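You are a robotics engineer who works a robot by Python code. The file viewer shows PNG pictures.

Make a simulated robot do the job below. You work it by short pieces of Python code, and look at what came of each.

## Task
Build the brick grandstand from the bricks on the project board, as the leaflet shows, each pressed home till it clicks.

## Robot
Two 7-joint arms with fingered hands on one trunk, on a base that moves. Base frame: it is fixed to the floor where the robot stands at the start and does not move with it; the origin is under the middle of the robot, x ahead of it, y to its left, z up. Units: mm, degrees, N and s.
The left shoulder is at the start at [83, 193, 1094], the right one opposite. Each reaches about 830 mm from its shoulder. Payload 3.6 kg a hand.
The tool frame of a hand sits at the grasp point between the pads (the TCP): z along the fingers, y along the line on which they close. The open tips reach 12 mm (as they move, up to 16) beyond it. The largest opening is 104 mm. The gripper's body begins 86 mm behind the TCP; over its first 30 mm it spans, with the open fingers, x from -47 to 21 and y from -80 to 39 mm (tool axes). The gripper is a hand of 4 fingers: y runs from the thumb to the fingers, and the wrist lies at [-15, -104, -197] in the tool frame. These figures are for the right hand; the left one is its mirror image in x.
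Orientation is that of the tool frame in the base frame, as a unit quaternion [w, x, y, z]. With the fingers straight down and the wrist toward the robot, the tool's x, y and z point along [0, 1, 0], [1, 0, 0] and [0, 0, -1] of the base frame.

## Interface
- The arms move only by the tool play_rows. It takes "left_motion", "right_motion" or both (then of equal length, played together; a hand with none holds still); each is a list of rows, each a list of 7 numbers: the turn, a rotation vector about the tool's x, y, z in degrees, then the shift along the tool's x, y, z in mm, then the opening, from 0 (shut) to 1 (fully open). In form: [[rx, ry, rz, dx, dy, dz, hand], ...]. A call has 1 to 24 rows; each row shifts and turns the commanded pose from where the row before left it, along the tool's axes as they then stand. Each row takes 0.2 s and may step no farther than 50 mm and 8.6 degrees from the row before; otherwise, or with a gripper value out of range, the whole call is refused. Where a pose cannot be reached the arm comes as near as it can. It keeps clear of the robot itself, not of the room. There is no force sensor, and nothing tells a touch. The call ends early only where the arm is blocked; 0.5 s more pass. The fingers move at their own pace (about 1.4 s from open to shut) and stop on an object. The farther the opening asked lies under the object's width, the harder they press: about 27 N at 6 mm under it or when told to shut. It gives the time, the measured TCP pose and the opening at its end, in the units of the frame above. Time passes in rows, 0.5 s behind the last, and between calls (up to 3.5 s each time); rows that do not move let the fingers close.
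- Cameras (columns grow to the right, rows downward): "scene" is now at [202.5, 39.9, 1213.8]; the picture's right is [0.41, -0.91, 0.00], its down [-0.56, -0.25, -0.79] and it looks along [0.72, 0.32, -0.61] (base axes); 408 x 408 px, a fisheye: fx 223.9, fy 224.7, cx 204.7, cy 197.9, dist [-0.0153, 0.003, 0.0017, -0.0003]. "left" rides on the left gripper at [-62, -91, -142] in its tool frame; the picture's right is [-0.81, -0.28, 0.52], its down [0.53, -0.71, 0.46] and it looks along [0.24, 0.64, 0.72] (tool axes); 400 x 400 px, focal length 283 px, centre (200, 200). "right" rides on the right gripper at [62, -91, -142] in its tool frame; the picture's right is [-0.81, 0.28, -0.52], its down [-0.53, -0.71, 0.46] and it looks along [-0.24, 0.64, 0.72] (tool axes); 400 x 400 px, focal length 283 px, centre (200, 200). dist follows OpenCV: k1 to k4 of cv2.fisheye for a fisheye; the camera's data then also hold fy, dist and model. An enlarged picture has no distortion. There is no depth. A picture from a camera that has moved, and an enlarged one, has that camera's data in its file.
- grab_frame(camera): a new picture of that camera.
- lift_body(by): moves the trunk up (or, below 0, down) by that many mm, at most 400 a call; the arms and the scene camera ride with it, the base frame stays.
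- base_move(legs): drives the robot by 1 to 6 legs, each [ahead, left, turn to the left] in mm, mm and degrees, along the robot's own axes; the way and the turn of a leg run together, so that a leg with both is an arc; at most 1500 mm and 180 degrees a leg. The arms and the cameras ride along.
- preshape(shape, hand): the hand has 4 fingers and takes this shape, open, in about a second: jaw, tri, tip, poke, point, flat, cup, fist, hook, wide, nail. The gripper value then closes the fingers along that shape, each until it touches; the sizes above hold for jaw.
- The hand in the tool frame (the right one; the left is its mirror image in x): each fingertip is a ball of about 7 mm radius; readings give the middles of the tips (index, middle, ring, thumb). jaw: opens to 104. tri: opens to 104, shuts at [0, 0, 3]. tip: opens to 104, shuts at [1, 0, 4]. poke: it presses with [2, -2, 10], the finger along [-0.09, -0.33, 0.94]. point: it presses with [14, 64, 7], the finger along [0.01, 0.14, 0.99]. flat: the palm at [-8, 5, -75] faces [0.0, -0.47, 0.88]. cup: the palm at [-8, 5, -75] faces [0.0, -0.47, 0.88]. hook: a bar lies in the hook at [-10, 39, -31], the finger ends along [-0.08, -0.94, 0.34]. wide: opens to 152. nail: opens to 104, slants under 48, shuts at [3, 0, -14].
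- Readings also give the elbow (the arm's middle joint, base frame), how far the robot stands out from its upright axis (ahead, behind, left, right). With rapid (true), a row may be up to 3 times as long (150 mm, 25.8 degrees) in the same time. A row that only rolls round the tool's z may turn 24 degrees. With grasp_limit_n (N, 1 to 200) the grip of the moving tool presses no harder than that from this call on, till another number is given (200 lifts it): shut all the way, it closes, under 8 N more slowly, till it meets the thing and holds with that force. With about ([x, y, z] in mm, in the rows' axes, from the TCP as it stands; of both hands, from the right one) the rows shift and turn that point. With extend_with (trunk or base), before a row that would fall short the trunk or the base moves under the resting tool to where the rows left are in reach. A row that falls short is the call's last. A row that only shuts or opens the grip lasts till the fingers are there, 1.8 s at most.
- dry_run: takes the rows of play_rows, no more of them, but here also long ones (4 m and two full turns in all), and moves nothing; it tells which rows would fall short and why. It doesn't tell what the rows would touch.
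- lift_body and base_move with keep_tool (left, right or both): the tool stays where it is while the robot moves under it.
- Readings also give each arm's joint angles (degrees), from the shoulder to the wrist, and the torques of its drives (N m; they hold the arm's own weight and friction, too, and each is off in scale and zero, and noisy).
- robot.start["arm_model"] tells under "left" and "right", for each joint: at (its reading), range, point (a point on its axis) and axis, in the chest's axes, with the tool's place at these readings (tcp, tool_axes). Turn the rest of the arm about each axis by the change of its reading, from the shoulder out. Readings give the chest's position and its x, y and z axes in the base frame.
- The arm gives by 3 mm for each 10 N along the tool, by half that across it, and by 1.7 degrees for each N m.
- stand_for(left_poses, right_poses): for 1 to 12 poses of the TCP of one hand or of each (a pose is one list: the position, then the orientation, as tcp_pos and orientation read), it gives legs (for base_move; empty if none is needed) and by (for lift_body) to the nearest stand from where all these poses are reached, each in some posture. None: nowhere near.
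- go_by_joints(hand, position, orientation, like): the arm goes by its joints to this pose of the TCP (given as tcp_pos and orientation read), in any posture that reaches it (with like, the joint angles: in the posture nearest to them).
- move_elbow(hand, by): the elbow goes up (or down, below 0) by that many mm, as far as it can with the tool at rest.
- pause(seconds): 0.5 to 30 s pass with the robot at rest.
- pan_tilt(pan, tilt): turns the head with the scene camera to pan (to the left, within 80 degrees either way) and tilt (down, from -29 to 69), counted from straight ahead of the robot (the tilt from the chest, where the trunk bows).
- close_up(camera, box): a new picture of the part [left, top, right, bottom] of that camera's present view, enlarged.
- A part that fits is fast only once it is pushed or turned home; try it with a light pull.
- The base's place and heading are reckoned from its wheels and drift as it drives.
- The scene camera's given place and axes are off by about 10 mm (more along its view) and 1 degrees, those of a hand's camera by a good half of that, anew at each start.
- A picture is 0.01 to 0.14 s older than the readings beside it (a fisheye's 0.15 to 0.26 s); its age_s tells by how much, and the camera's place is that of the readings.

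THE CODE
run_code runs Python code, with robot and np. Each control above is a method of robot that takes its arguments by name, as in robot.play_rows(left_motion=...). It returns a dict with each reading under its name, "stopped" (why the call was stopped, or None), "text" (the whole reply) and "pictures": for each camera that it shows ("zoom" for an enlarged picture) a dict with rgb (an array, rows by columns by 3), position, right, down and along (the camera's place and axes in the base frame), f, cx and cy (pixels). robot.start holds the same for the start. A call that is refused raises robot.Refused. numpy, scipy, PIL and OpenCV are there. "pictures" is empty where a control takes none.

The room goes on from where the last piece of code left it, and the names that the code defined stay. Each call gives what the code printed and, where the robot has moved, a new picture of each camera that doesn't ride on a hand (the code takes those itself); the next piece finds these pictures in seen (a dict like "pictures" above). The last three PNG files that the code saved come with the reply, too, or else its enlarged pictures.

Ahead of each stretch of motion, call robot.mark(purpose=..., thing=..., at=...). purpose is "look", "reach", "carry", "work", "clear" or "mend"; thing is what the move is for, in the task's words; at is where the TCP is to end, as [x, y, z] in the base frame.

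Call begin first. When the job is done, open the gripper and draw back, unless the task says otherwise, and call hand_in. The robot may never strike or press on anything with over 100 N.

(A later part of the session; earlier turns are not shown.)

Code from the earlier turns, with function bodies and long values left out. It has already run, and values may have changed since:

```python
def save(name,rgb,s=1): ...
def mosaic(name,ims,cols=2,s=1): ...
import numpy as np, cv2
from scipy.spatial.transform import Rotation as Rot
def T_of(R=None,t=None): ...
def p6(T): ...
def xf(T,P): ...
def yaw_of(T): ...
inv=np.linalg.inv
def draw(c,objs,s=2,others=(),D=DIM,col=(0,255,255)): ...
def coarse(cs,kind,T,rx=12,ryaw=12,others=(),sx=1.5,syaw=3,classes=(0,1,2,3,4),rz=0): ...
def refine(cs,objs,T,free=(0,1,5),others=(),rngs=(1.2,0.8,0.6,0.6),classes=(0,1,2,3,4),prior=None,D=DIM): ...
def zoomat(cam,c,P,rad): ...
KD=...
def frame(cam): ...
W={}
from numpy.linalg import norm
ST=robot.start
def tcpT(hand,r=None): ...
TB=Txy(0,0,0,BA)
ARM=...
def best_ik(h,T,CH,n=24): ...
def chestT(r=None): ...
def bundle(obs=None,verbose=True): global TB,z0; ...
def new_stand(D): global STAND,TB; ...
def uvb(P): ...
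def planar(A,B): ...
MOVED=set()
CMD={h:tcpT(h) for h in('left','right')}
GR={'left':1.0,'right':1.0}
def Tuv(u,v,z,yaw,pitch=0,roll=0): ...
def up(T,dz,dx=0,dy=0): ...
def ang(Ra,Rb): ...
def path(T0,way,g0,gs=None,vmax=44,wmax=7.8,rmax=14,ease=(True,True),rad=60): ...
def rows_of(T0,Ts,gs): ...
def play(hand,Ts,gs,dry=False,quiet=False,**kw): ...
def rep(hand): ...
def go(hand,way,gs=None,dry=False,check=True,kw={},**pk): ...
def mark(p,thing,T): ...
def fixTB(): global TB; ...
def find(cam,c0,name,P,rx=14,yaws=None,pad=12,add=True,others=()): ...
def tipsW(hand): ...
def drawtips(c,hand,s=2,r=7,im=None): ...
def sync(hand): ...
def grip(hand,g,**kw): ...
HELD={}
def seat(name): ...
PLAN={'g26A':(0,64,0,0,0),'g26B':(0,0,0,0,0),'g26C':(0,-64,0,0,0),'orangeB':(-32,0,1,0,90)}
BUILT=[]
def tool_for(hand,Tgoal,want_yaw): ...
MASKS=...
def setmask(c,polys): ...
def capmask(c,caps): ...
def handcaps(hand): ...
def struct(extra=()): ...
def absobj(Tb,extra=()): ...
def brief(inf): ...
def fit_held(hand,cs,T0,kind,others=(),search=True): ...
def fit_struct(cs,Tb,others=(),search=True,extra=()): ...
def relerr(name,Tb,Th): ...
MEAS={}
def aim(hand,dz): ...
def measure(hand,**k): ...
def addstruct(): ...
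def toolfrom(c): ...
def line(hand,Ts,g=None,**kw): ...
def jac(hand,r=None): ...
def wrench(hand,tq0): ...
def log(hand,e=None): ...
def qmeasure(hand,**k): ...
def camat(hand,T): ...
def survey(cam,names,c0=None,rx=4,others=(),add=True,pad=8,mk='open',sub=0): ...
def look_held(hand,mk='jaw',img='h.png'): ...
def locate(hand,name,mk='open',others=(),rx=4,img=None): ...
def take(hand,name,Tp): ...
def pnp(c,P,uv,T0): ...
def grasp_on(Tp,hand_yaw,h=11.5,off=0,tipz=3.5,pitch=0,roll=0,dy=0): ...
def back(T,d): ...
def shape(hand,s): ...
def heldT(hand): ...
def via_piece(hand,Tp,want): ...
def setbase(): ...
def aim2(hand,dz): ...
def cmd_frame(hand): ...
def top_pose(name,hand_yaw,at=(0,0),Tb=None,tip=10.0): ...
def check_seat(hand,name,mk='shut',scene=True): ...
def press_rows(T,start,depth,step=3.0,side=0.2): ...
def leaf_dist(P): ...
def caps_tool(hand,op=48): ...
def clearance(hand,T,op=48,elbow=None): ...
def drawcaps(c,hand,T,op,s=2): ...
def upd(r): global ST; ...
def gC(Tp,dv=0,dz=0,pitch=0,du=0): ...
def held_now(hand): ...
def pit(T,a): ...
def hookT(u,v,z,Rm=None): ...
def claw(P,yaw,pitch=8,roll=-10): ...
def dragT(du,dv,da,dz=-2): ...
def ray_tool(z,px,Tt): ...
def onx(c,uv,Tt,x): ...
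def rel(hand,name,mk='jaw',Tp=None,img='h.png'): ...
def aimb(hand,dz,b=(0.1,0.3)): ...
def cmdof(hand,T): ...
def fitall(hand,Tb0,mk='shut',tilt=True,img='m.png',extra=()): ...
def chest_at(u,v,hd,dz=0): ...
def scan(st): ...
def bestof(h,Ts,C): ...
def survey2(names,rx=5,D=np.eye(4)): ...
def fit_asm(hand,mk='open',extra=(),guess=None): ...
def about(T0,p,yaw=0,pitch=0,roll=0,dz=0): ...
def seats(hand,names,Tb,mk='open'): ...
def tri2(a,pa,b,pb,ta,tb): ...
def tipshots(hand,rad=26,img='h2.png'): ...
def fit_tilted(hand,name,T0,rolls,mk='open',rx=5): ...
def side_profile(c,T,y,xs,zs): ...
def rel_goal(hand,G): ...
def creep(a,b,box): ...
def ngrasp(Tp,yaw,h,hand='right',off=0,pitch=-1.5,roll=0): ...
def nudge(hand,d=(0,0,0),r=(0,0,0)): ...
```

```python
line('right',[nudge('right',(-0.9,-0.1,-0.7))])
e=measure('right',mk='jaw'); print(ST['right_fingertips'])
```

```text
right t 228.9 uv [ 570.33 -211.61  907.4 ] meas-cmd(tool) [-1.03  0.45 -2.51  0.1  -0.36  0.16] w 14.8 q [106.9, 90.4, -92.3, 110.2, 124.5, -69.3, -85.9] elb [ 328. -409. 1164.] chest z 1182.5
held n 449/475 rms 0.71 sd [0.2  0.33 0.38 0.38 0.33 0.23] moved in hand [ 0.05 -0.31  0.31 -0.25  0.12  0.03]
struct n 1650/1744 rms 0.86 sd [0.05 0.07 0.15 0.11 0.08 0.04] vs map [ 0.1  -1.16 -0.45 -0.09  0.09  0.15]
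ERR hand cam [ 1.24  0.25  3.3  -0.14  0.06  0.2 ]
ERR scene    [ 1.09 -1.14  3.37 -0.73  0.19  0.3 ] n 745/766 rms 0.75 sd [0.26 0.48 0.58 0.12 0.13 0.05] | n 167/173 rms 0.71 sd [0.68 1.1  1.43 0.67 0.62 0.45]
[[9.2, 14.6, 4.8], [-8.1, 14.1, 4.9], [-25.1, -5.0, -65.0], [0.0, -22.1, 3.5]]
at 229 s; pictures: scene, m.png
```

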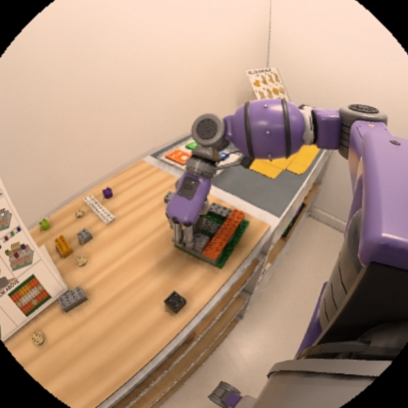

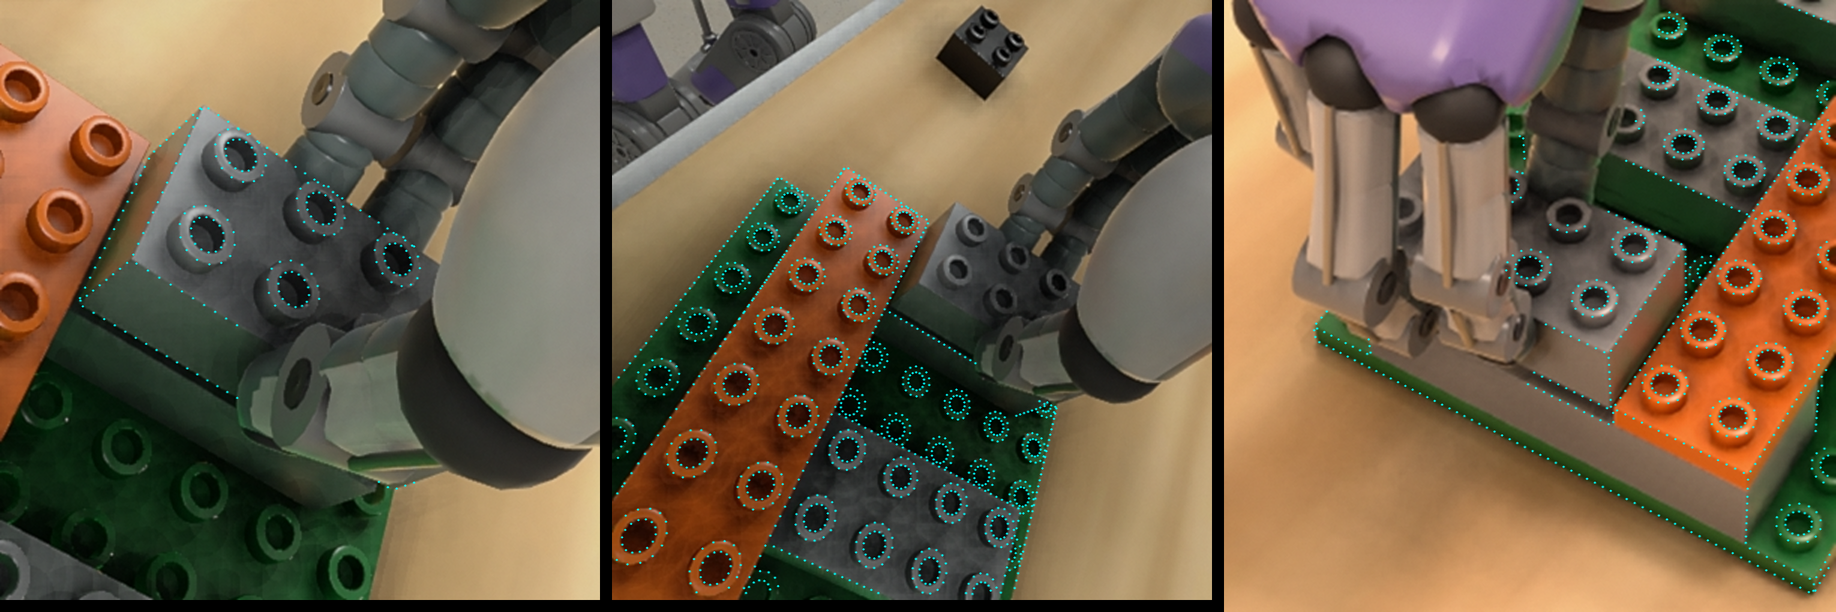

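```python
e=measure('right',mk='jaw'); print(p6(inv(CMD['right'])@MEAS['Tt']))
```

```text
held n 448/474 rms 0.69 sd [0.2  0.33 0.38 0.38 0.32 0.22] moved in hand [ 0.04  0.05 -0.03  0.04 -0.07 -0.06]
struct n 1662/1751 rms 0.86 sd [0.05 0.07 0.15 0.11 0.08 0.04] vs map [ 0.1  -1.15 -0.44 -0.08  0.09  0.15]
ERR hand cam [ 1.28  0.29  3.26 -0.11 -0.01  0.13]
ERR scene    [ 1.1  -1.16  3.26 -0.66  0.26  0.31] n 748/772 rms 0.74 sd [0.25 0.47 0.57 0.11 0.13 0.05] | n 163/175 rms 0.71 sd [0.68 1.1  1.44 0.7  0.66 0.46]
[-0.8   0.45 -1.99  0.09 -0.46  0.33]
at 229 s; pictures: m.png
```

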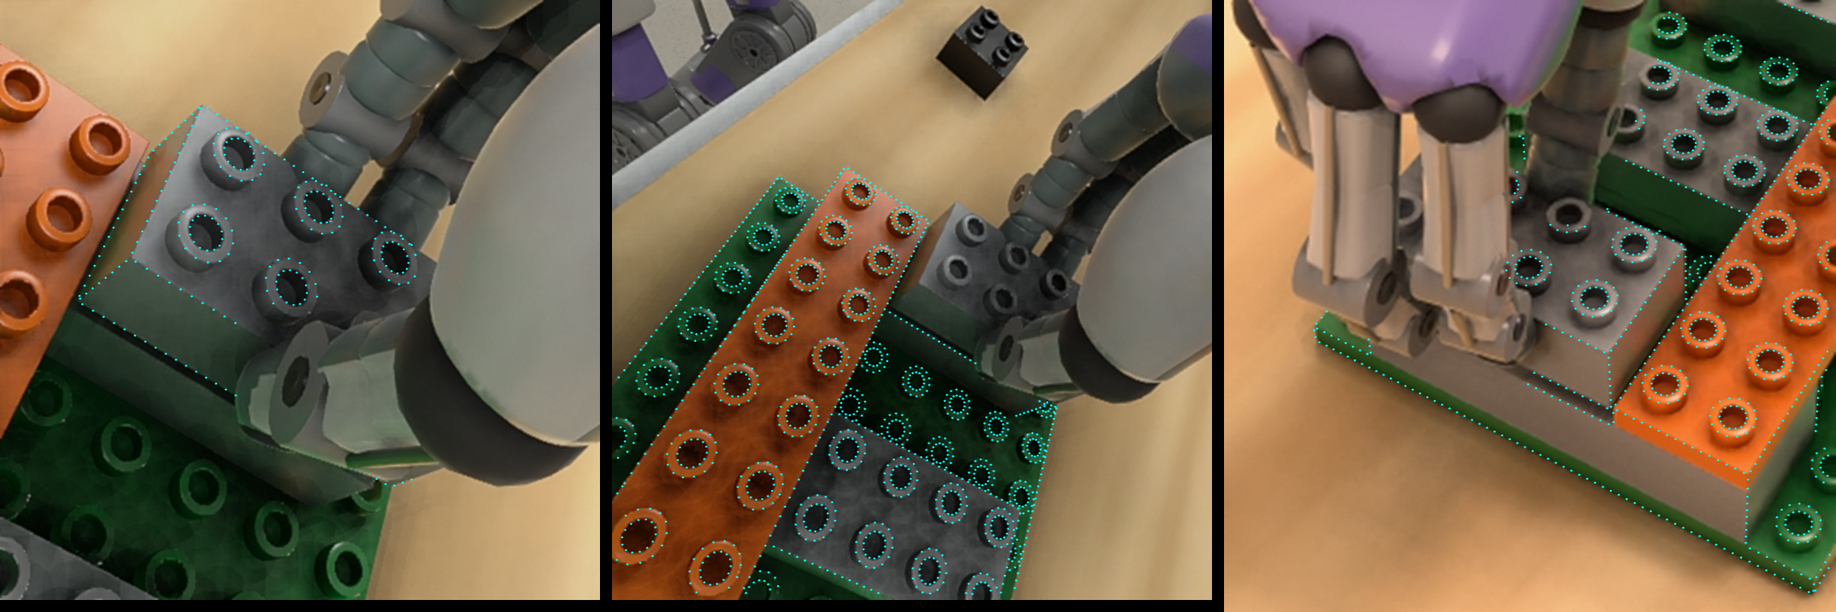

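```python
T=nudge('right',(-1.0,0,0.3))
line('right',[T,T,T])
e=measure('right',mk='jaw'); print(p6(inv(CMD['right'])@MEAS['Tt']))
```

```text
right t 229.6 uv [ 567.83 -212.46  905.9 ] meas-cmd(tool) [ 0.6  -0.05 -0.74  0.1  -0.36  0.16] w 14.8 q [106.8, 90.7, -92.3, 110.5, 124.5, -69.1, -86.0] elb [ 330. -408. 1166.] chest z 1182.5
held n 444/472 rms 0.67 sd [0.2  0.34 0.39 0.39 0.32 0.22] moved in hand [ 0.22  0.07  0.16  0.26 -0.21 -0.06]
struct n 1671/1755 rms 0.88 sd [0.05 0.07 0.15 0.11 0.08 0.04] vs map [ 0.47 -0.75 -1.4  -0.02  0.03  0.27]
ERR hand cam [ 0.46  0.79  2.67  0.2  -0.27 -0.07]
ERR scene    [ 1.04 -1.35  2.06 -0.9  -0.92  0.11] n 699/725 rms 0.73 sd [0.27 0.5  0.61 0.12 0.14 0.05] | n 154/161 rms 0.71 sd [0.81 1.43 1.91 0.71 0.67 0.45]
[-0.91  1.21 -0.06 -0.02 -0.56  0.35]
at 230 s; pictures: scene, m.png
```

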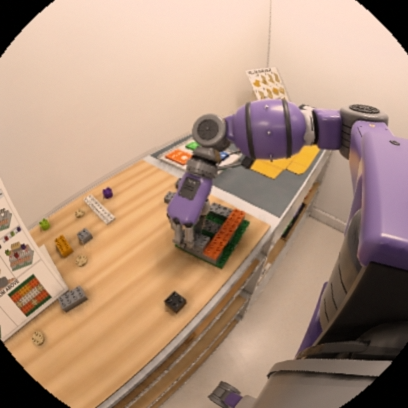

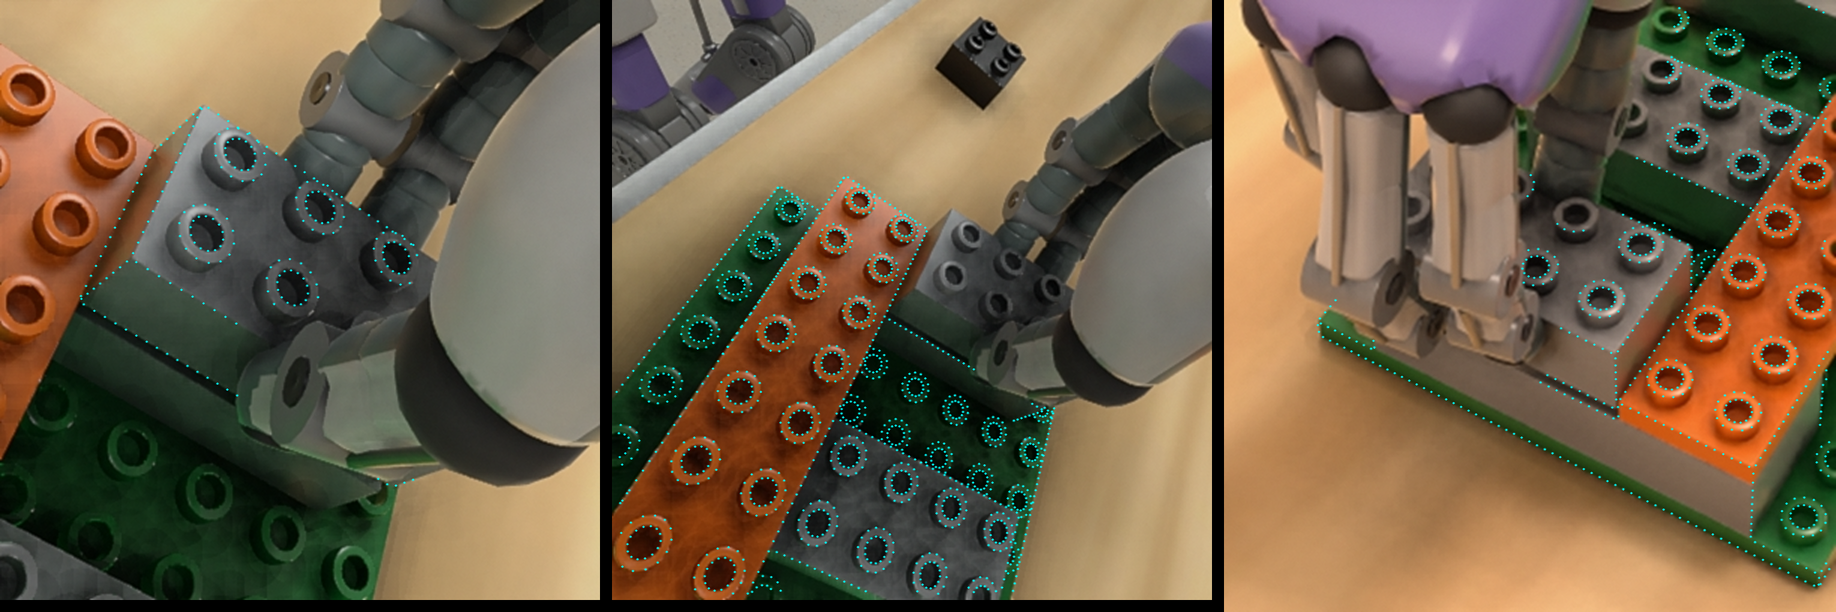

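```python
mark('work','grey 2x4 brick',nudge('right',(0,0,-5)))
line('right',[nudge('right',(0,-0.3,-2.5)),nudge('right',(0,-0.6,-5))])
e=measure('right',mk='jaw'); print(p6(inv(CMD['right'])@MEAS['Tt']),ST['right_fingertips'])
```

```text
right t 230.3 uv [ 567.64 -212.08  902.8 ] meas-cmd(tool) [ 0.68  1.   -2.62 -0.04 -0.28  0.41] w 14.7 q [106.3, 90.6, -92.6, 110.1, 124.6, -68.7, -86.6] elb [ 328. -408. 1167.] chest z 1182.5
held n 429/453 rms 0.70 sd [0.2  0.39 0.43 0.4  0.33 0.23] moved in hand [ 0.21  0.16  2.34 -0.43  0.14 -0.06]
struct n 1660/1769 rms 0.88 sd [0.05 0.08 0.15 0.11 0.08 0.04] vs map [-1.04  0.08 -0.35 -0.05  0.12  0.2 ]
ERR hand cam [ 0.49  0.87  2.31 -0.19 -0.17 -0.1 ]
ERR scene    [ 1.37  0.51  2.1  -1.8  -1.62 -0.03] n 700/722 rms 0.75 sd [0.27 0.52 0.63 0.13 0.14 0.06] | n 77/151 rms 0.93 sd [0.78 1.31 1.75 1.36 0.97 0.83]
[ 0.53  2.66 -3.34 -0.03 -0.53  0.39] [[9.2, 14.6, 4.8], [-8.1, 14.1, 4.9], [-25.1, -5.0, -65.0], [0.0, -22.1, 3.5]]
at 230 s; pictures: scene, m.png
```

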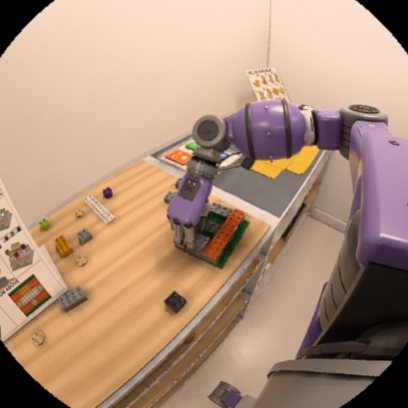

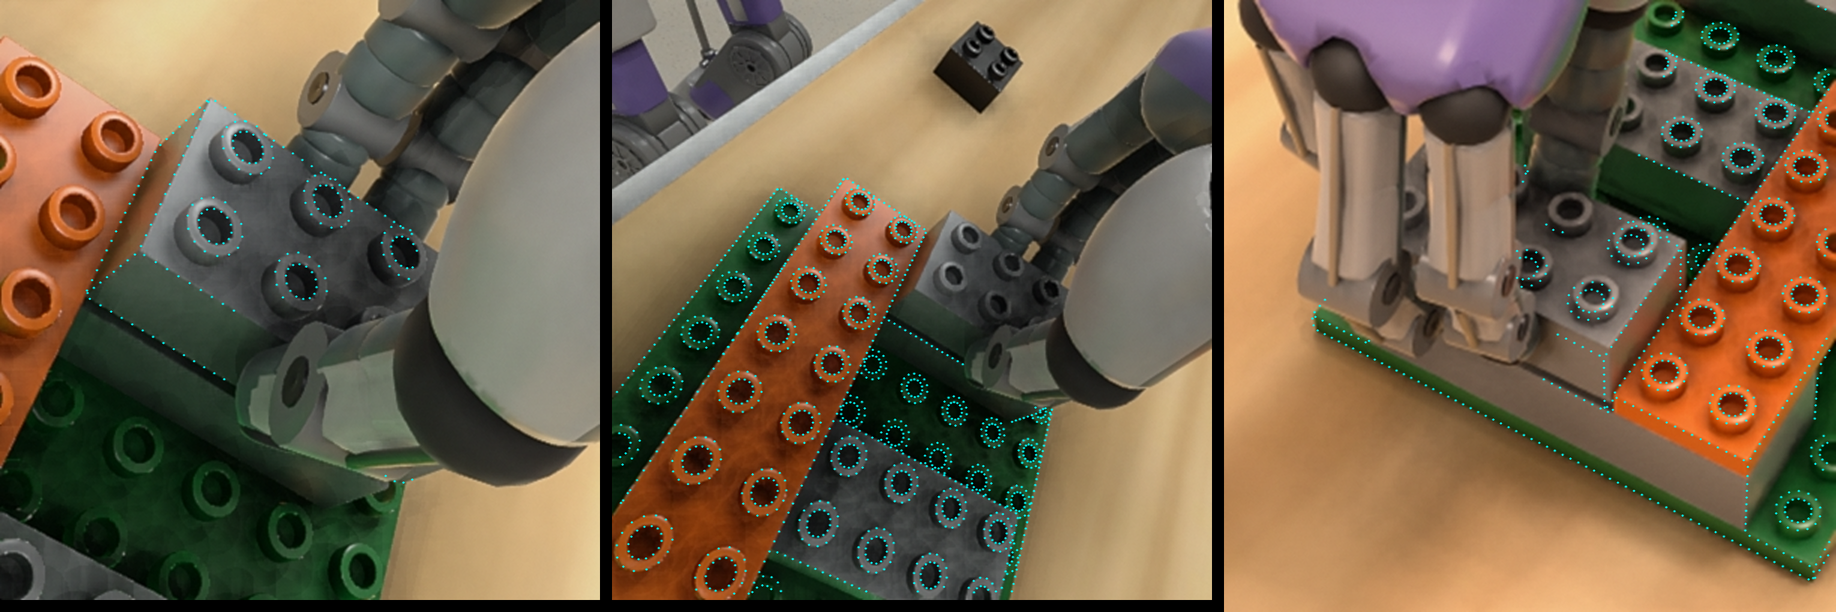

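```python
print(W['base'][:3,3],MEAS['Tb'][:3,3])
GA=grasp_on(W['g24A'],80.5,h=11.5); GC=grasp_on(W['g24C'],18,h=11.5)
CH=chestT()
for nm,T in (('pickA',GA),('pickC',GC),('placeA',grasp_on(W['base']@seat('g24A'),7.5,h=15)),('placeA up',grasp_on(W['base']@seat('g24A'),7.5,h=45)),('placeC',grasp_on(W['base']@seat('g24C'),7.5,h=15))):
    m,q,el=best_ik('right',T,CH); print(nm,round(m,1),None if q is None else q.round(),None if el is None else uvb(el)[0].round(),clearance('right',T,op=84,elbow=el))
```

```text
[622.16 -82.26 860.52] [621.19 -82.64 860.17]
pickA 40.2 [ 73.  35. -48. 104.  73. -74. -26.] [ 494. -246.  999.] {'panel': (6, 'finger'), 'strut': (15, 'finger'), 'wall': (297, 'palm')}
pickC 47.9 [ 31.  67.   0.  96.  73. -59.  -9.] [ 337. -384. 1053.] {'panel': (341, 'finger'), 'strut': (417, 'finger'), 'wall': (231, 'finger')}
placeA 11.3 [ 48. 117. -57. 133.  42. -19.  63.] [ 275. -390. 1293.] {'panel': (331, 'finger'), 'strut': (410, 'finger'), 'wall': (373, 'finger')}
placeA up 10.1 [ 50. 122. -54. 134.  57. -18.  51.] [ 262. -381. 1313.] {'panel': (335, 'finger'), 'strut': (415, 'finger'), 'wall': (373, 'finger')}
placeC 23.2 [  1.  45.  48. 121.  64. -81.  -8.] [ 222. -340.  979.] {'panel': (390, 'finger'), 'strut': (470, 'finger'), 'wall': (365, 'finger')}
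at 230 s; pictures: none, as the robot has not moved
```

```python
def dry(hand,way,n=24):
    Ts,g=path(CMD[hand],way,GR[hand],None)
    idx=np.linspace(0,len(Ts)-1,min(n,len(Ts))).round().astype(int); rows=rows_of(CMD[hand],[Ts[i] for i in idx],[g[i] for i in idx])
    r=robot.dry_run(**{hand+'_motion':rows}); print(r['text'][:600]); return r
PA=grasp_on(W['base']@seat('g24A'),7.5,h=15); PC=grasp_on(W['base']@seat('g24C'),7.5,h=15)
r=dry('right',[up(CMD['right'],40),up(GA,40),GA,up(GA,70),up(PA,40),PA])
r=dry('right',[up(CMD['right'],40),up(GA,40),GA,up(GA,70),up(PC,40),PC])
r=dry('right',[up(CMD['right'],40),up(GA,70),up(PC,40),PC,up(PC,50),up(GC,50),GC,up(GC,70),up(PA,40),PA])
```

```text
every row is in reach
right fingertips at the last pose, as now bent (base frame): [[645.0, -61.0, 899.0], [652.0, -76.0, 898.0], [643.0, -100.0, 968.0], [616.0, -85.0, 899.0]]
every row is in reach
right fingertips at the last pose, as now bent (base frame): [[673.0, -118.0, 899.0], [680.0, -133.0, 898.0], [671.0, -157.0, 968.0], [644.0, -142.0, 899.0]]
every row is in reach
right fingertips at the last pose, as now bent (base frame): [[645.0, -61.0, 899.0], [652.0, -76.0, 898.0], [642.0, -100.0, 968.0], [616.0, -84.0, 899.0]]
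at 230 s; pictures: scene
```

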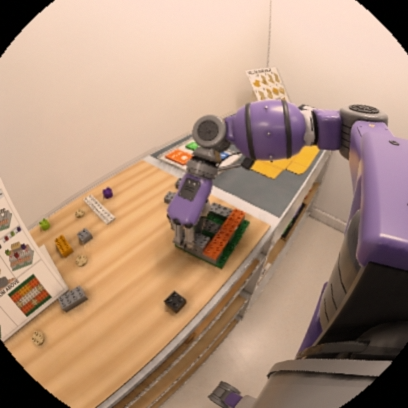

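```python
setbase(); BUILT.append('g24B'); HELD.pop('right'); UNPRESSED=['g24B']
T0=CMD['right'].copy()
mark('clear','grey 2x4 brick',up(T0,40))
play('right',[up(T0,2.5)],[0.45],quiet=True); grip('right',0.45)
GA=grasp_on(W['g24A'],80.5,h=11.5,off=1.5)
mark('reach','grey 2x4 brick',GA)
go('right',[up(T0,48),up(GA,62,-8),up(GA,30,-3)],[0.5,0.78,0.78],rad=35)
W['g24A']=locate('right','g24A','jaw',img='h.png')
GA=grasp_on(W['g24A'],80.5,h=11.5,off=1.5); print(p6(inv(CMD['right'])@GA),ST['right_fingertips'])
```

```text
grip 46.4 [[8.9, 30.1, 4.6], [-8.0, 31.0, 3.5], [-25.1, -6.8, -56.1], [0.4, -32.4, 2.4]] None
11 rows: every row is in reach
right t 234.5 uv [673.56  75.04 905.  ] meas-cmd(tool) [-0.13  1.16 -1.32 -0.33 -0.14  0.28] w 84.3 q [113.4, 45.3, -98.0, 107.0, 95.0, -44.3, -18.7] elb [ 531. -282. 1150.] chest z 1183.6
g24A vs map [ 0.34 -2.21 -0.95  0.    0.   -0.12] score 0.45 n 263/310 rms 0.62 sd [0.29 0.19 0.46 0.18]
[-0.93 -2.98 30.64  0.27  0.31 -0.16] [[9.6, 47.1, 4.8], [-8.9, 47.6, 4.4], [-25.6, -6.5, -54.8], [-1.1, -47.8, 2.6]]
at 235 s; pictures: scene, h.png
```

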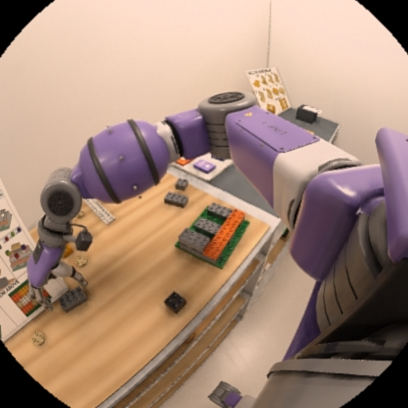

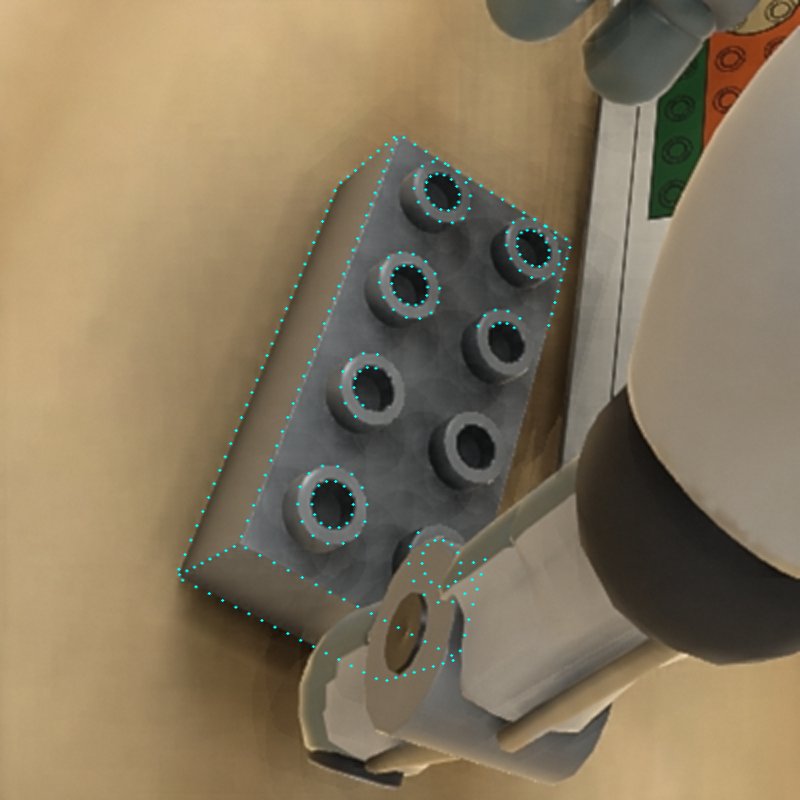

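```python
GA=grasp_on(W['g24A'],80.5,h=11.0,off=1.0,dy=1.5)
go('right',[GA],[0.76],vmax=12,check=False)
grip('right',0,grasp_limit_n=5)
Th,H=rel('right','g24A','jaw',Tp=W['g24A'])
```

```text
right t 236.1 uv [674.85  72.6  872.5 ] meas-cmd(tool) [-0.56 -2.68 -0.27  0.11  0.12 -0.41] w 77.1 q [109.7, 44.4, -98.6, 104.5, 93.8, -42.6, -21.4] elb [ 535. -281. 1135.] chest z 1183.6
grip 55.5 [[9.2, 32.3, 3.9], [-8.9, 33.1, 3.5], [-25.6, -6.5, -54.8], [0.3, -38.8, 2.7]] None
g24A n 198/234 rms 0.60 sd [0.77 0.38 0.84 0.48 0.6  0.28] uv [676.5  71.2 857.2] tilt [  0.69   0.18 -98.13] 
 tips in piece [[-35.1, -10.0, 13.4], [-35.6, 8.1, 13.8], [36.2, -2.4, 15.1]] w 55.5 tips [[9.2, 32.3, 3.9], [-8.9, 33.1, 3.5], [0.3, -38.8, 2.7]] tq [8.46, 1.25, 3.79, 0.19, -0.26, -0.21, 0.08]
at 237 s; pictures: scene, h.png
```

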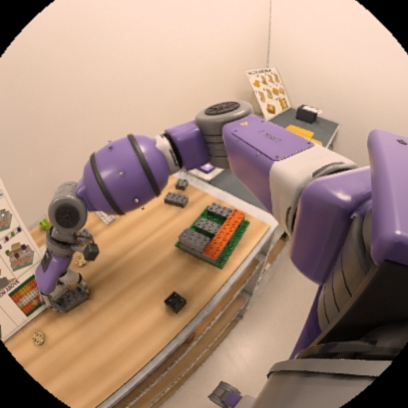

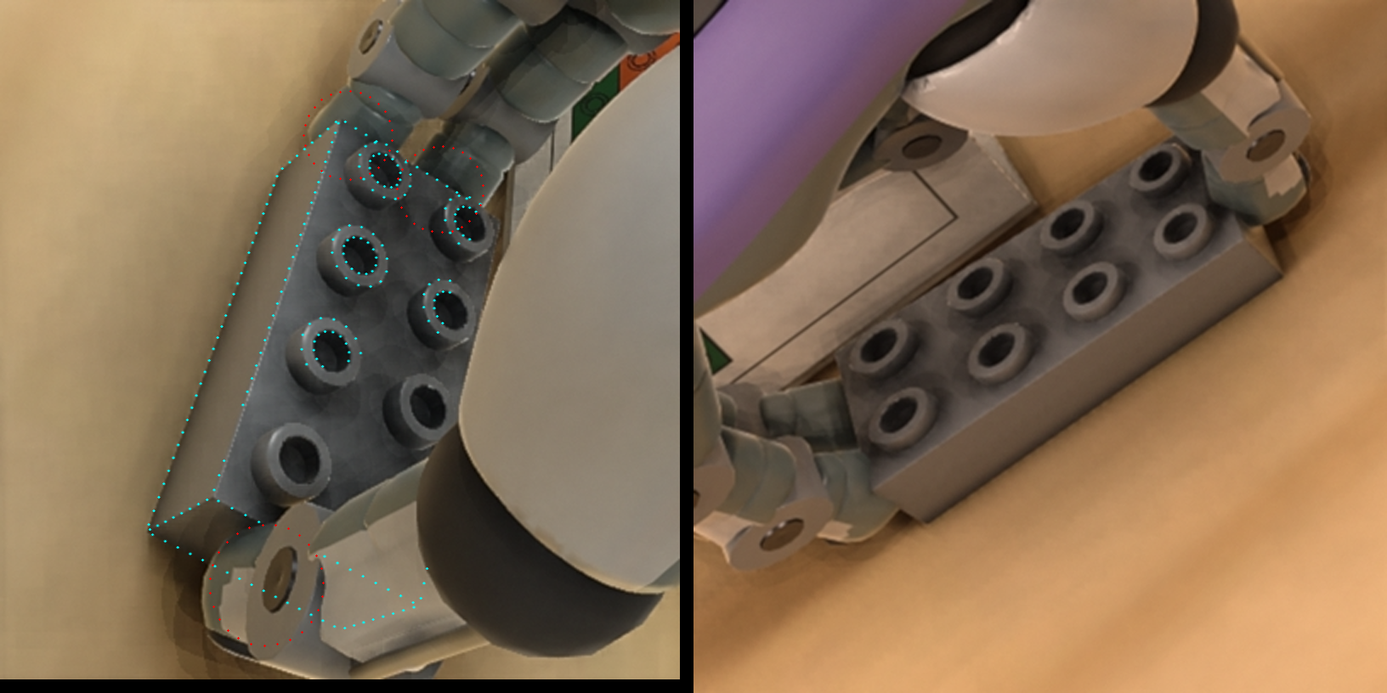

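```python
HELD['right']=('g24A',H); MOVED.add('g24A')
S=W['base']@seat('g24A'); Tg=tool_for('right',S,7.5)
mark('carry','grey 2x4 brick',Tg)
T0=CMD['right'].copy()
line('right',[up(T0,d,-0.12*d) for d in (2,6,13,23,36)])
Th,H2=rel('right','g24A','jaw'); print(p6(inv(H)@H2))
```

```text
right t 238.9 uv [669.47  72.3  909.  ] meas-cmd(tool) [ 0.43 -3.15 -0.77  0.1   0.24 -0.41] w 47.5 q [114.3, 45.8, -98.1, 107.7, 96.1, -45.3, -19.2] elb [ 530. -283. 1157.] chest z 1183.3
g24A n 56/271 rms 0.99 sd [1.5  0.72 1.72 1.43 1.45 0.65] uv [666.   72.9 891.2] tilt [ -0.64   5.43 -99.63] 
 tips in piece [[-35.0, -5.8, 11.6], [-18.9, 12.5, 14.4], [37.1, 3.3, 16.7]] w 47.5 tips [[9.0, 33.5, 3.6], [-9.3, 17.2, 2.9], [0.3, -38.8, 2.7]] tq [9.59, -0.76, 5.9, 0.28, 0.18, 0.63, 0.16]
[-1.67 -5.8   0.27 -4.16  2.45 -1.49]
at 241 s; pictures: scene, h.png
```

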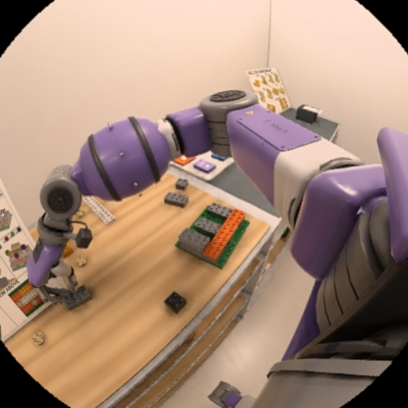

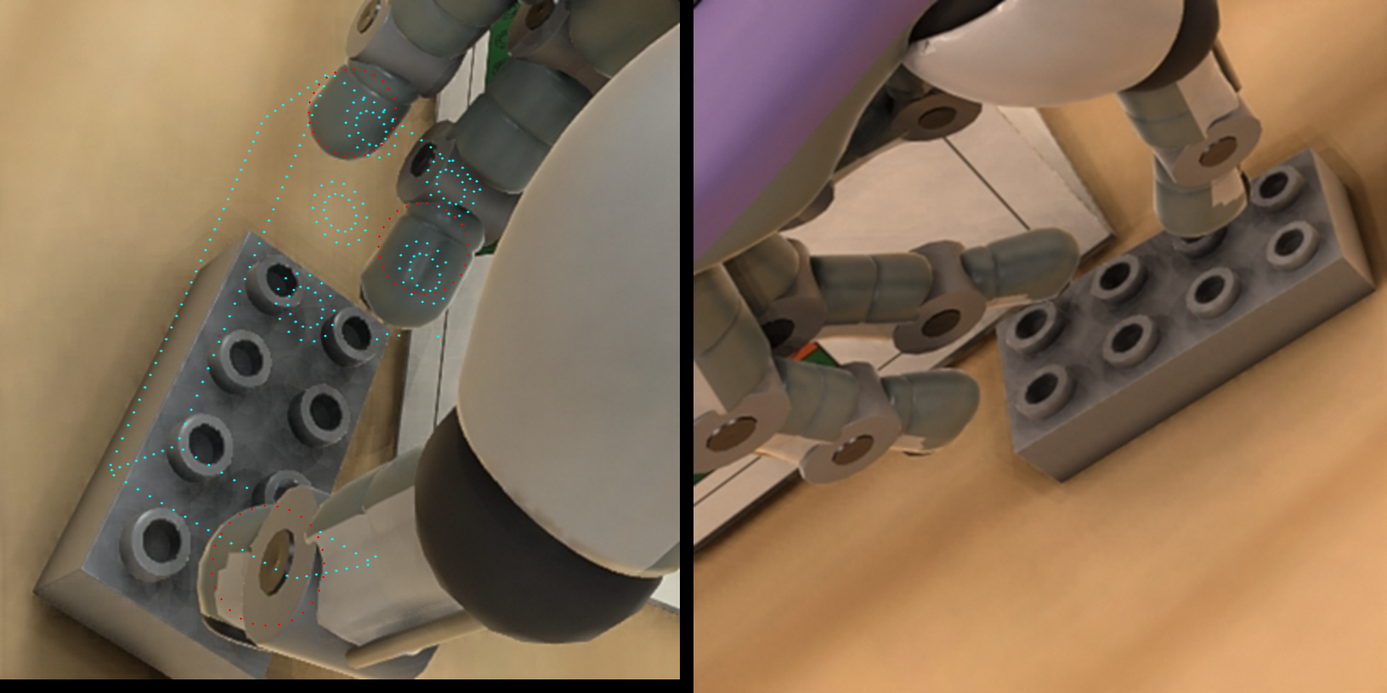

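```python
import time
HELD.pop('right',None)
c0=frame('right'); cs=frame('scene'); kind=KD['g24A']
c=setmask(zoomat('right',c0,W['g24A'][:3,3]+[0,0,8],60),MASKS['jaw'])
z=capmask(zoomat('scene',cs,W['g24A'][:3,3]+[0,0,8],65),handcaps('right'))
T,s_=coarse([c],kind,W['g24A'],rx=16,ryaw=15,sx=1.5,syaw=2.5); T,inf=refine([c],kind,T); print(s_,brief(inf),uvb(T[:3,3]),yaw_of(inv(TB)@T))
T2,s2=coarse([z],kind,T,rx=4,ryaw=3,sx=1,syaw=1); T2,inf=refine([z],kind,T2); print(s2,brief(inf),uvb(T2[:3,3]),yaw_of(inv(TB)@T2))
mosaic('h.png',[draw(c,[(kind,T)],2),draw(z,[(kind,T2)],2)],2,0.9)
r=robot.dry_run(right_motion=[[0,0,0,0,0,0,0]]); print(r['text'])
TA=T
```

```text
0.3151229797472734 n 274/303 rms 0.79 sd [0.08 0.08 0.2 ] [[672.2   62.23 857.73]] -103.86886516416014
0.43617616770791984 n 284/357 rms 0.77 sd [0.08 0.1  0.27] [[675.59  63.74 857.73]] -103.79282698946706
every row is in reach
right fingertips at the last pose, as now bent (base frame): [[603.0, 297.0, 905.0], [622.0, 293.0, 905.0], [640.0, 286.0, 964.0], [616.0, 277.0, 906.0]]
at 241 s; pictures: scene, h.png
```

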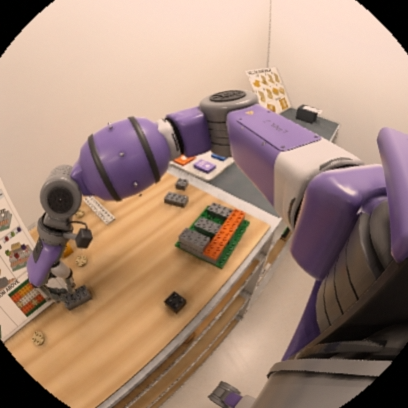

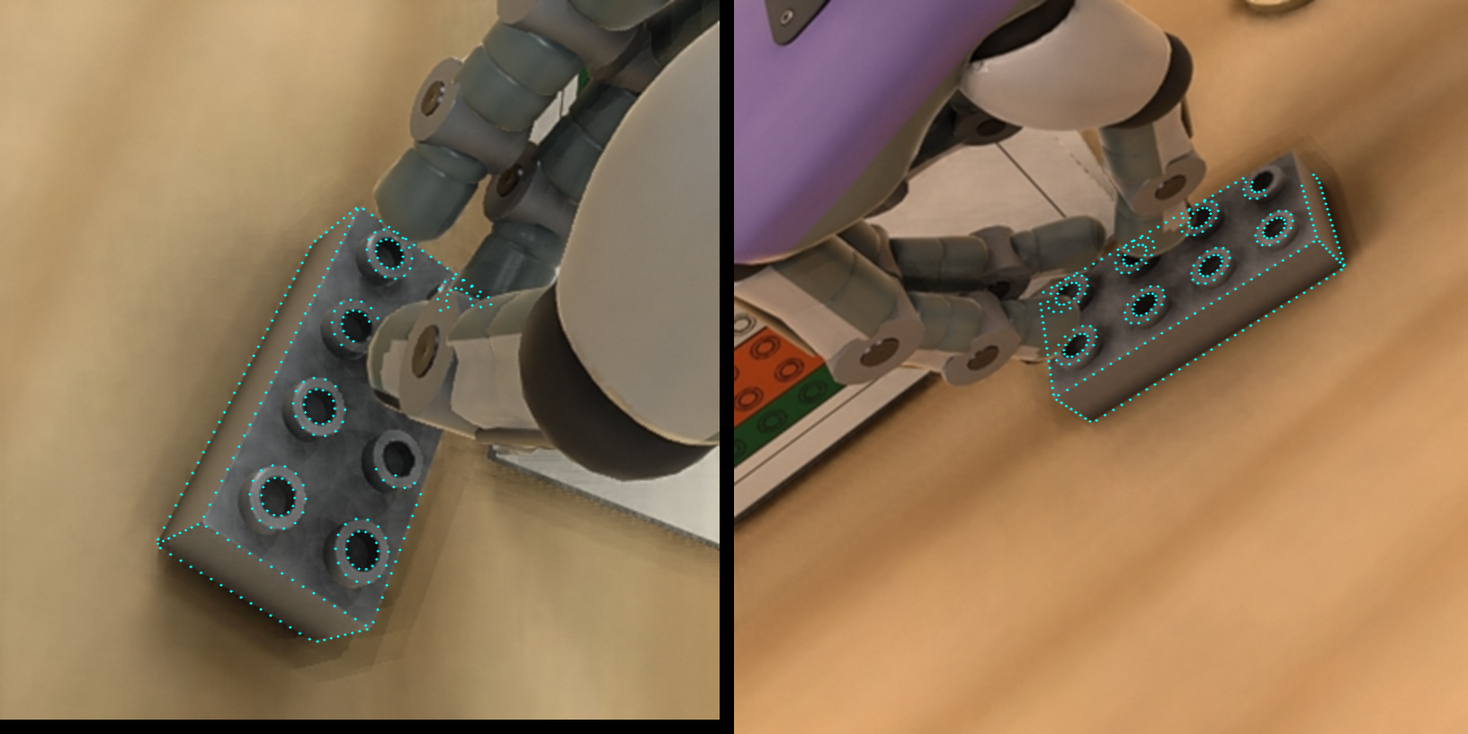

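```python
W['g24A']=TA
CH=chestT()
for yw in (166,-14):
  for pitch in (0,):
    G=grasp_on(W['g24A'],yw,h=11.5,pitch=pitch)
    m,q,el=best_ik('right',G,CH,48); print(yw,pitch,round(m,1),None if q is None else q.round(),None if el is None else uvb(el)[0].round(),clearance('right',G,op=50,elbow=el))
    r=dry('right',[up(G,50),G])
print(ARM['right']['rg'])
```

```text
166 0 27.5 [ 120.   17. -117.   67.  136.  -86. -123.] [ 588. -141. 1175.] {'panel': (2, 'thumb'), 'strut': (64, 'wrist'), 'wall': (209, 'wrist')}
every row is in reach
right fingertips at the last pose, as now bent (base frame): [[610.0, 267.0, 870.0], [616.0, 285.0, 869.0], [624.0, 302.0, 928.0], [631.0, 277.0, 870.0]]
-14 0 19.5 [106.  31. -98. 120.  39. -95. 109.] [ 563. -214. 1113.] {'panel': (-4, 'finger'), 'strut': (73, 'finger'), 'wall': (294, 'finger')}
every row is in reach
right fingertips at the last pose, as now bent (base frame): [[629.0, 286.0, 870.0], [623.0, 268.0, 870.0], [615.0, 251.0, 929.0], [608.0, 275.0, 871.0]]
[[ -66.  170.]
 [ -23.  147.]
 [-147.  147.]
 [   2.  144.]
 [-164.  164.]
 [-115.  115.]
 [-172.  172.]]
at 241 s; pictures: scene
```

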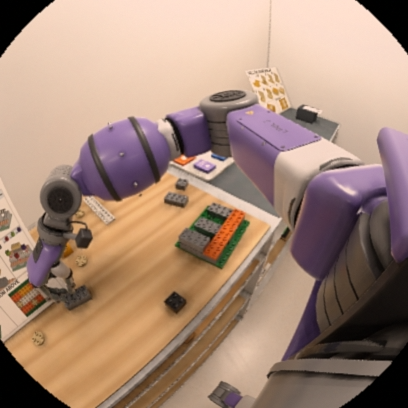

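```python
def ray(c,uv):
    d=c['along']+c['right']*(uv[0]-c['cx'])/c['f']+c['down']*(uv[1]-c['cy'])/c['f']; return d/norm(d)
def onz(c,uv,z):
    d=ray(c,uv); return c['position']+d*(z-c['position'][2])/d[2]
zb=TA[2,3]
for px in ((490,455),(720,548)):
    print(uvb(onz(c,np.array(px)/0.9/2,zb)))
for off,op in ((0,50),(0,44),(3,44)):
    G=grasp_on(W['g24A'],166,h=11.5,off=off,dy=2); m,q,el=best_ik('right',G,CH,48); best={}
    C=[(n,xf(G,a),xf(G,b),r) for n,a,b,r in caps_tool('right',op)]
    w=xf(G,np.array([-15,-104,-197])); C+=[('forearm',w,w+(el-w)*0.25,40),('forearm2',w+(el-w)*0.3,el,56)]
    for n,a,b,r in C:
        d=leaf_dist(a+np.outer(np.linspace(0,1,9),b-a))[0].min()-r; best[n]=min(best.get(n,1e9),round(float(d)))
    print(off,op,uvb(G[:3,3]),best)
```

```text
[[710.24  68.39 857.73]]
[[769.77  66.29 857.73]]
0 50 [[670.26  62.71 872.73]] {'finger': 57, 'ring': 43, 'thumb': 2, 'palm': 33, 'wrist': 7, 'cam': 74, 'bracket': 49, 'forearm': 7, 'forearm2': 75}
0 44 [[670.26  62.71 872.73]] {'finger': 54, 'ring': 43, 'thumb': 3, 'palm': 33, 'wrist': 7, 'cam': 74, 'bracket': 49, 'forearm': 7, 'forearm2': 75}
3 44 [[669.54  59.79 872.73]] {'finger': 55, 'ring': 43, 'thumb': 6, 'palm': 34, 'wrist': 9, 'cam': 77, 'bracket': 51, 'forearm': 9, 'forearm2': 77}
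at 241 s; pictures: none, as the robot has not moved
```

```python
G=grasp_on(W['g24A'],166,h=11.0,off=2,dy=2)
mark('mend','grey 2x4 brick',G)
go('right',[up(G,30,-3)],[0.42])
W['g24A']=locate('right','g24A','jaw',img='h.png')
G=grasp_on(W['g24A'],166,h=11.0,off=2,dy=2); print(p6(inv(CMD['right'])@G),ST['right_fingertips'])
cs=frame('scene'); z=zoomat('scene',cs,tcpT('right')[:3,3]+[0,0,90],170); save('a.png',z['rgb'],2)
```

```text
14 rows: every row is in reach
right t 244.7 uv [666.5   57.79 904.6 ] meas-cmd(tool) [ 2.96 -0.44 -2.37 -0.17  0.16 -0.09] w 42.8 q [111.0, 22.4, -92.0, 71.7, 119.9, -98.0, -111.4] elb [ 584. -166. 1134.] chest z 1181.5
g24A vs map [-0.33  1.67 -0.2   0.    0.    0.02] score 0.47 n 193/234 rms 0.70 sd [0.21 0.35 0.66 0.29]
[-2.89 -4.09 31.8   0.3  -0.03  0.13] [[8.6, 28.1, 4.4], [-8.7, 28.3, 2.9], [-25.6, -6.5, -54.8], [-0.3, -30.1, 3.3]]
at 245 s; pictures: scene, h.png, a.png
```

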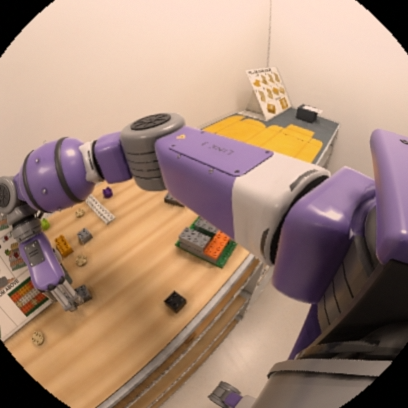

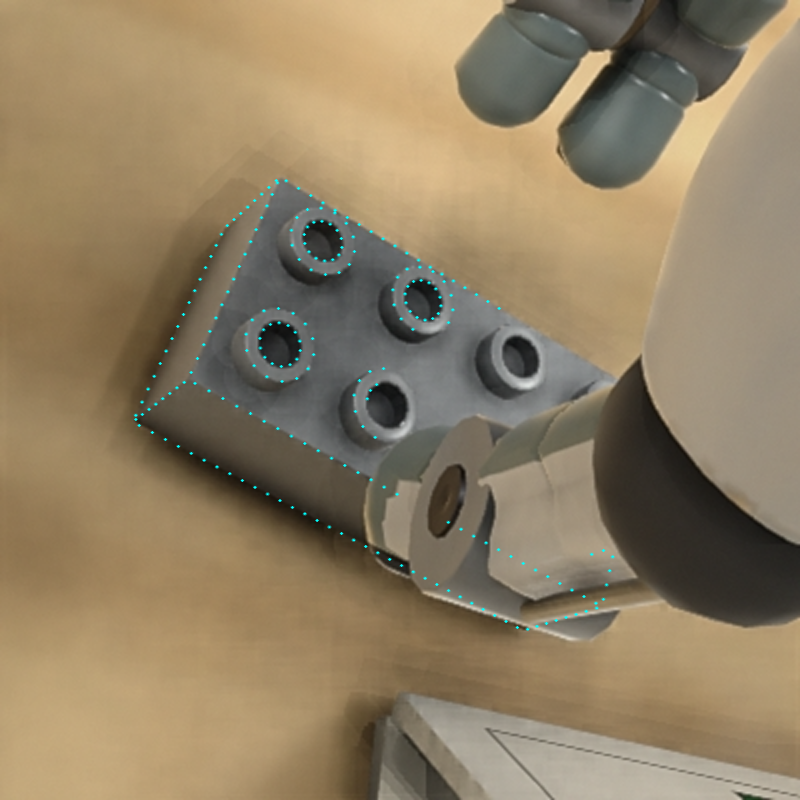

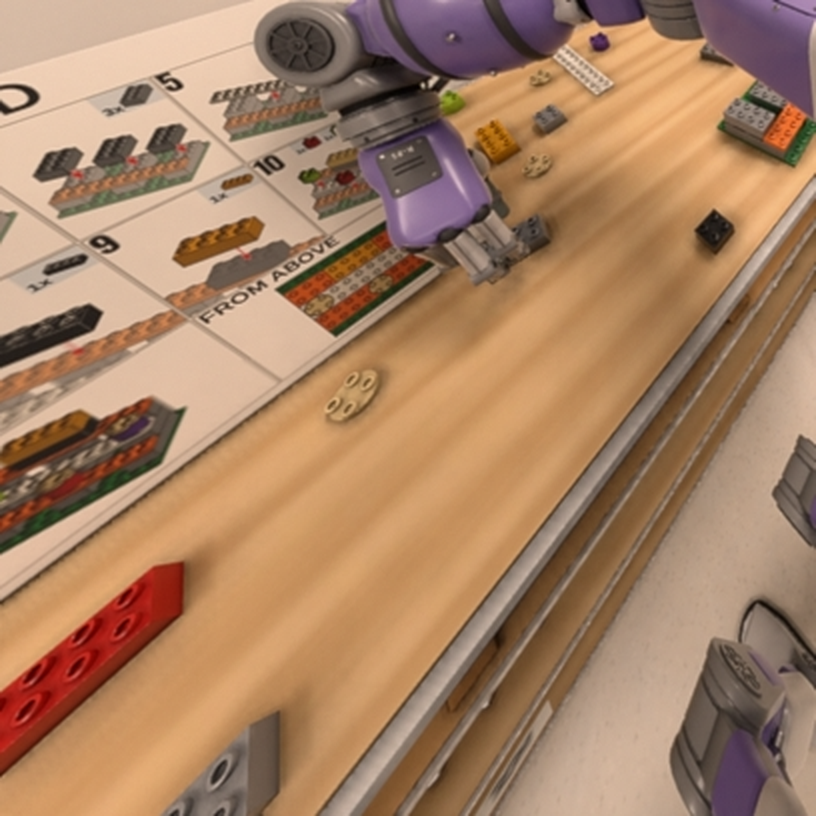

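```python
G=grasp_on(W['g24A'],166,h=9.5,off=1.5,dy=2)
go('right',[G],[0.41],vmax=12,check=False)
grip('right',0,grasp_limit_n=5); print(ST['time'])
for i in range(2):
    upd(robot.pause(seconds=0.5)); print(ST['time'],ST['right_grip_width'],ST['right_fingertips'])
Th,H=rel('right','g24A','jaw',Tp=W['g24A'])
```

```text
right t 246.3 uv [670.08  60.6  870.9 ] meas-cmd(tool) [ 0.92  1.34 -0.37 -0.01  0.32 -0.23] w 43.0 q [107.7, 20.4, -92.6, 67.8, 117.0, -96.6, -114.1] elb [ 582. -159. 1117.] chest z 1181.5
grip 30.0 [[9.2, 20.0, 4.0], [-9.0, 20.8, 4.6], [-25.6, -6.5, -54.8], [-0.1, -23.3, 2.6]] None
247.0
247.5 17.1 [[10.0, 14.7, 5.2], [-8.4, 15.7, 5.0], [-25.6, -6.5, -54.8], [-0.3, -22.8, 3.6]]
248.0 18.3 [[9.3, 14.7, 4.9], [-9.4, 15.6, 4.1], [-25.0, -6.3, -58.4], [0.7, -22.5, 2.8]]
g24A n 181/192 rms 0.74 sd [0.4  0.72 0.81 0.64 0.57 0.38] uv [676.5  61.5 856.8] tilt [  -0.11    0.66 -100.08] 
 tips in piece [[10.8, -19.7, 10.8], [-7.9, -19.4, 11.5], [4.7, 18.0, 13.2]] w 18.3 tips [[9.3, 14.7, 4.9], [-9.4, 15.6, 4.1], [0.7, -22.5, 2.8]] tq [10.44, 0.02, 3.04, -0.18, -0.97, 0.5, 0.06]
at 248 s; pictures: scene, h.png
```

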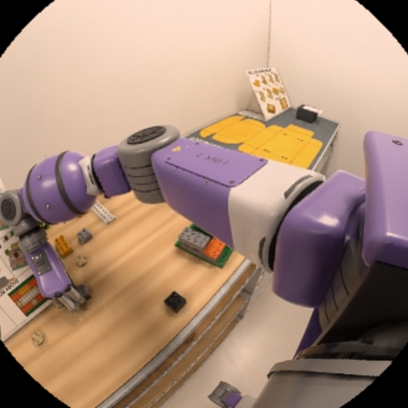

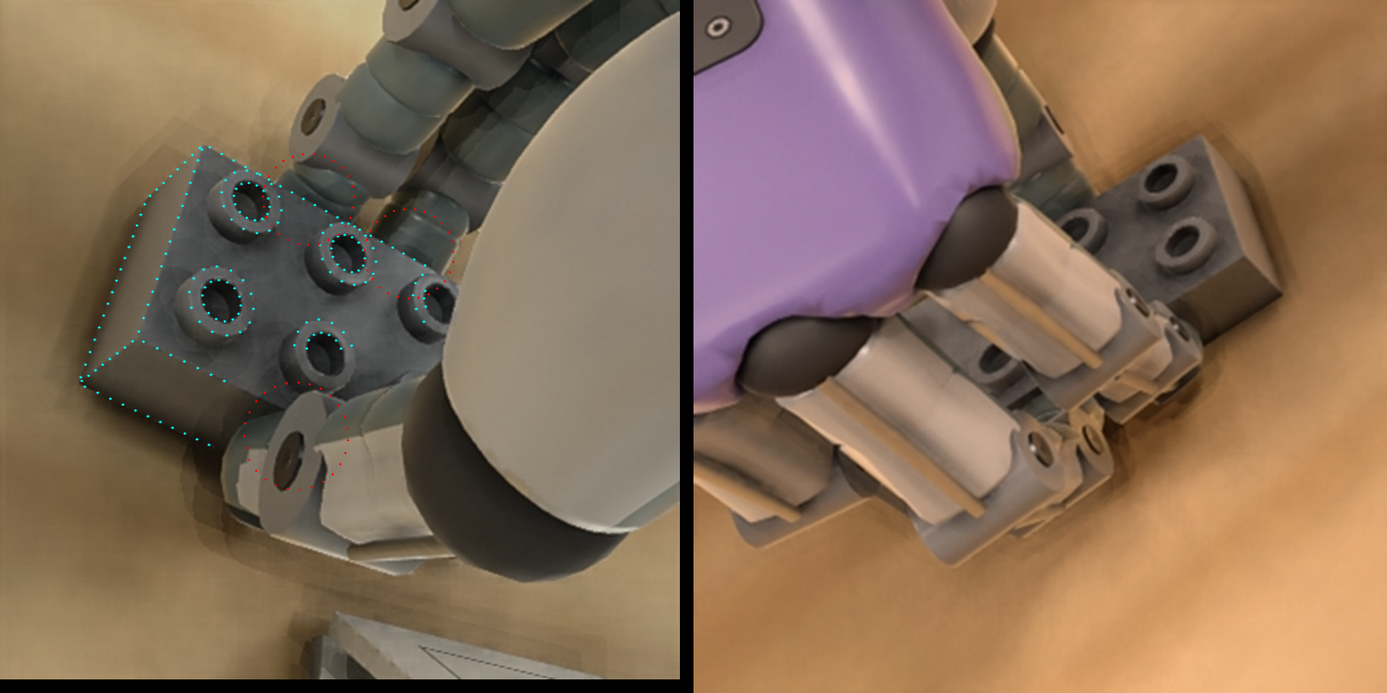

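```python
PLAN['g24A'],PLAN['g24C']=PLAN['g24C'],PLAN['g24A']   # this one goes on the right-hand seat
HELD['right']=('g24A',H)
S=W['base']@seat('g24A'); Tg=tool_for('right',S,97)
mark('carry','grey 2x4 brick',Tg)
T0=CMD['right'].copy()
line('right',[up(T0,d,-0.15*d) for d in (2,6,13,23,36)])
Th,H2=rel('right','g24A','jaw'); print(p6(inv(H)@H2))
```

```text
right t 249.5 uv [665.24  59.37 907.  ] meas-cmd(tool) [ 1.97  0.51 -0.47  0.23  0.41 -0.23] w 17.9 q [111.7, 22.4, -92.4, 72.5, 120.1, -97.7, -110.5] elb [ 579. -171. 1136.] chest z 1181.2
g24A n 183/192 rms 0.65 sd [0.34 0.66 0.75 0.64 0.48 0.33] uv [670.3  62.  890. ] tilt [  0.38  -0.38 -99.77] 
 tips in piece [[9.7, -18.6, 12.5], [-6.4, -18.4, 13.0], [4.3, 18.2, 13.6]] w 17.9 tips [[7.8, 13.6, 4.2], [-8.3, 14.6, 3.6], [-0.1, -22.7, 2.8]] tq [12.01, -1.34, 5.2, 0.07, 0.64, -0.27, 0.19]
[-0.33  0.21 -0.72  0.89 -0.22  0.25]
at 249 s; pictures: scene, h.png
```

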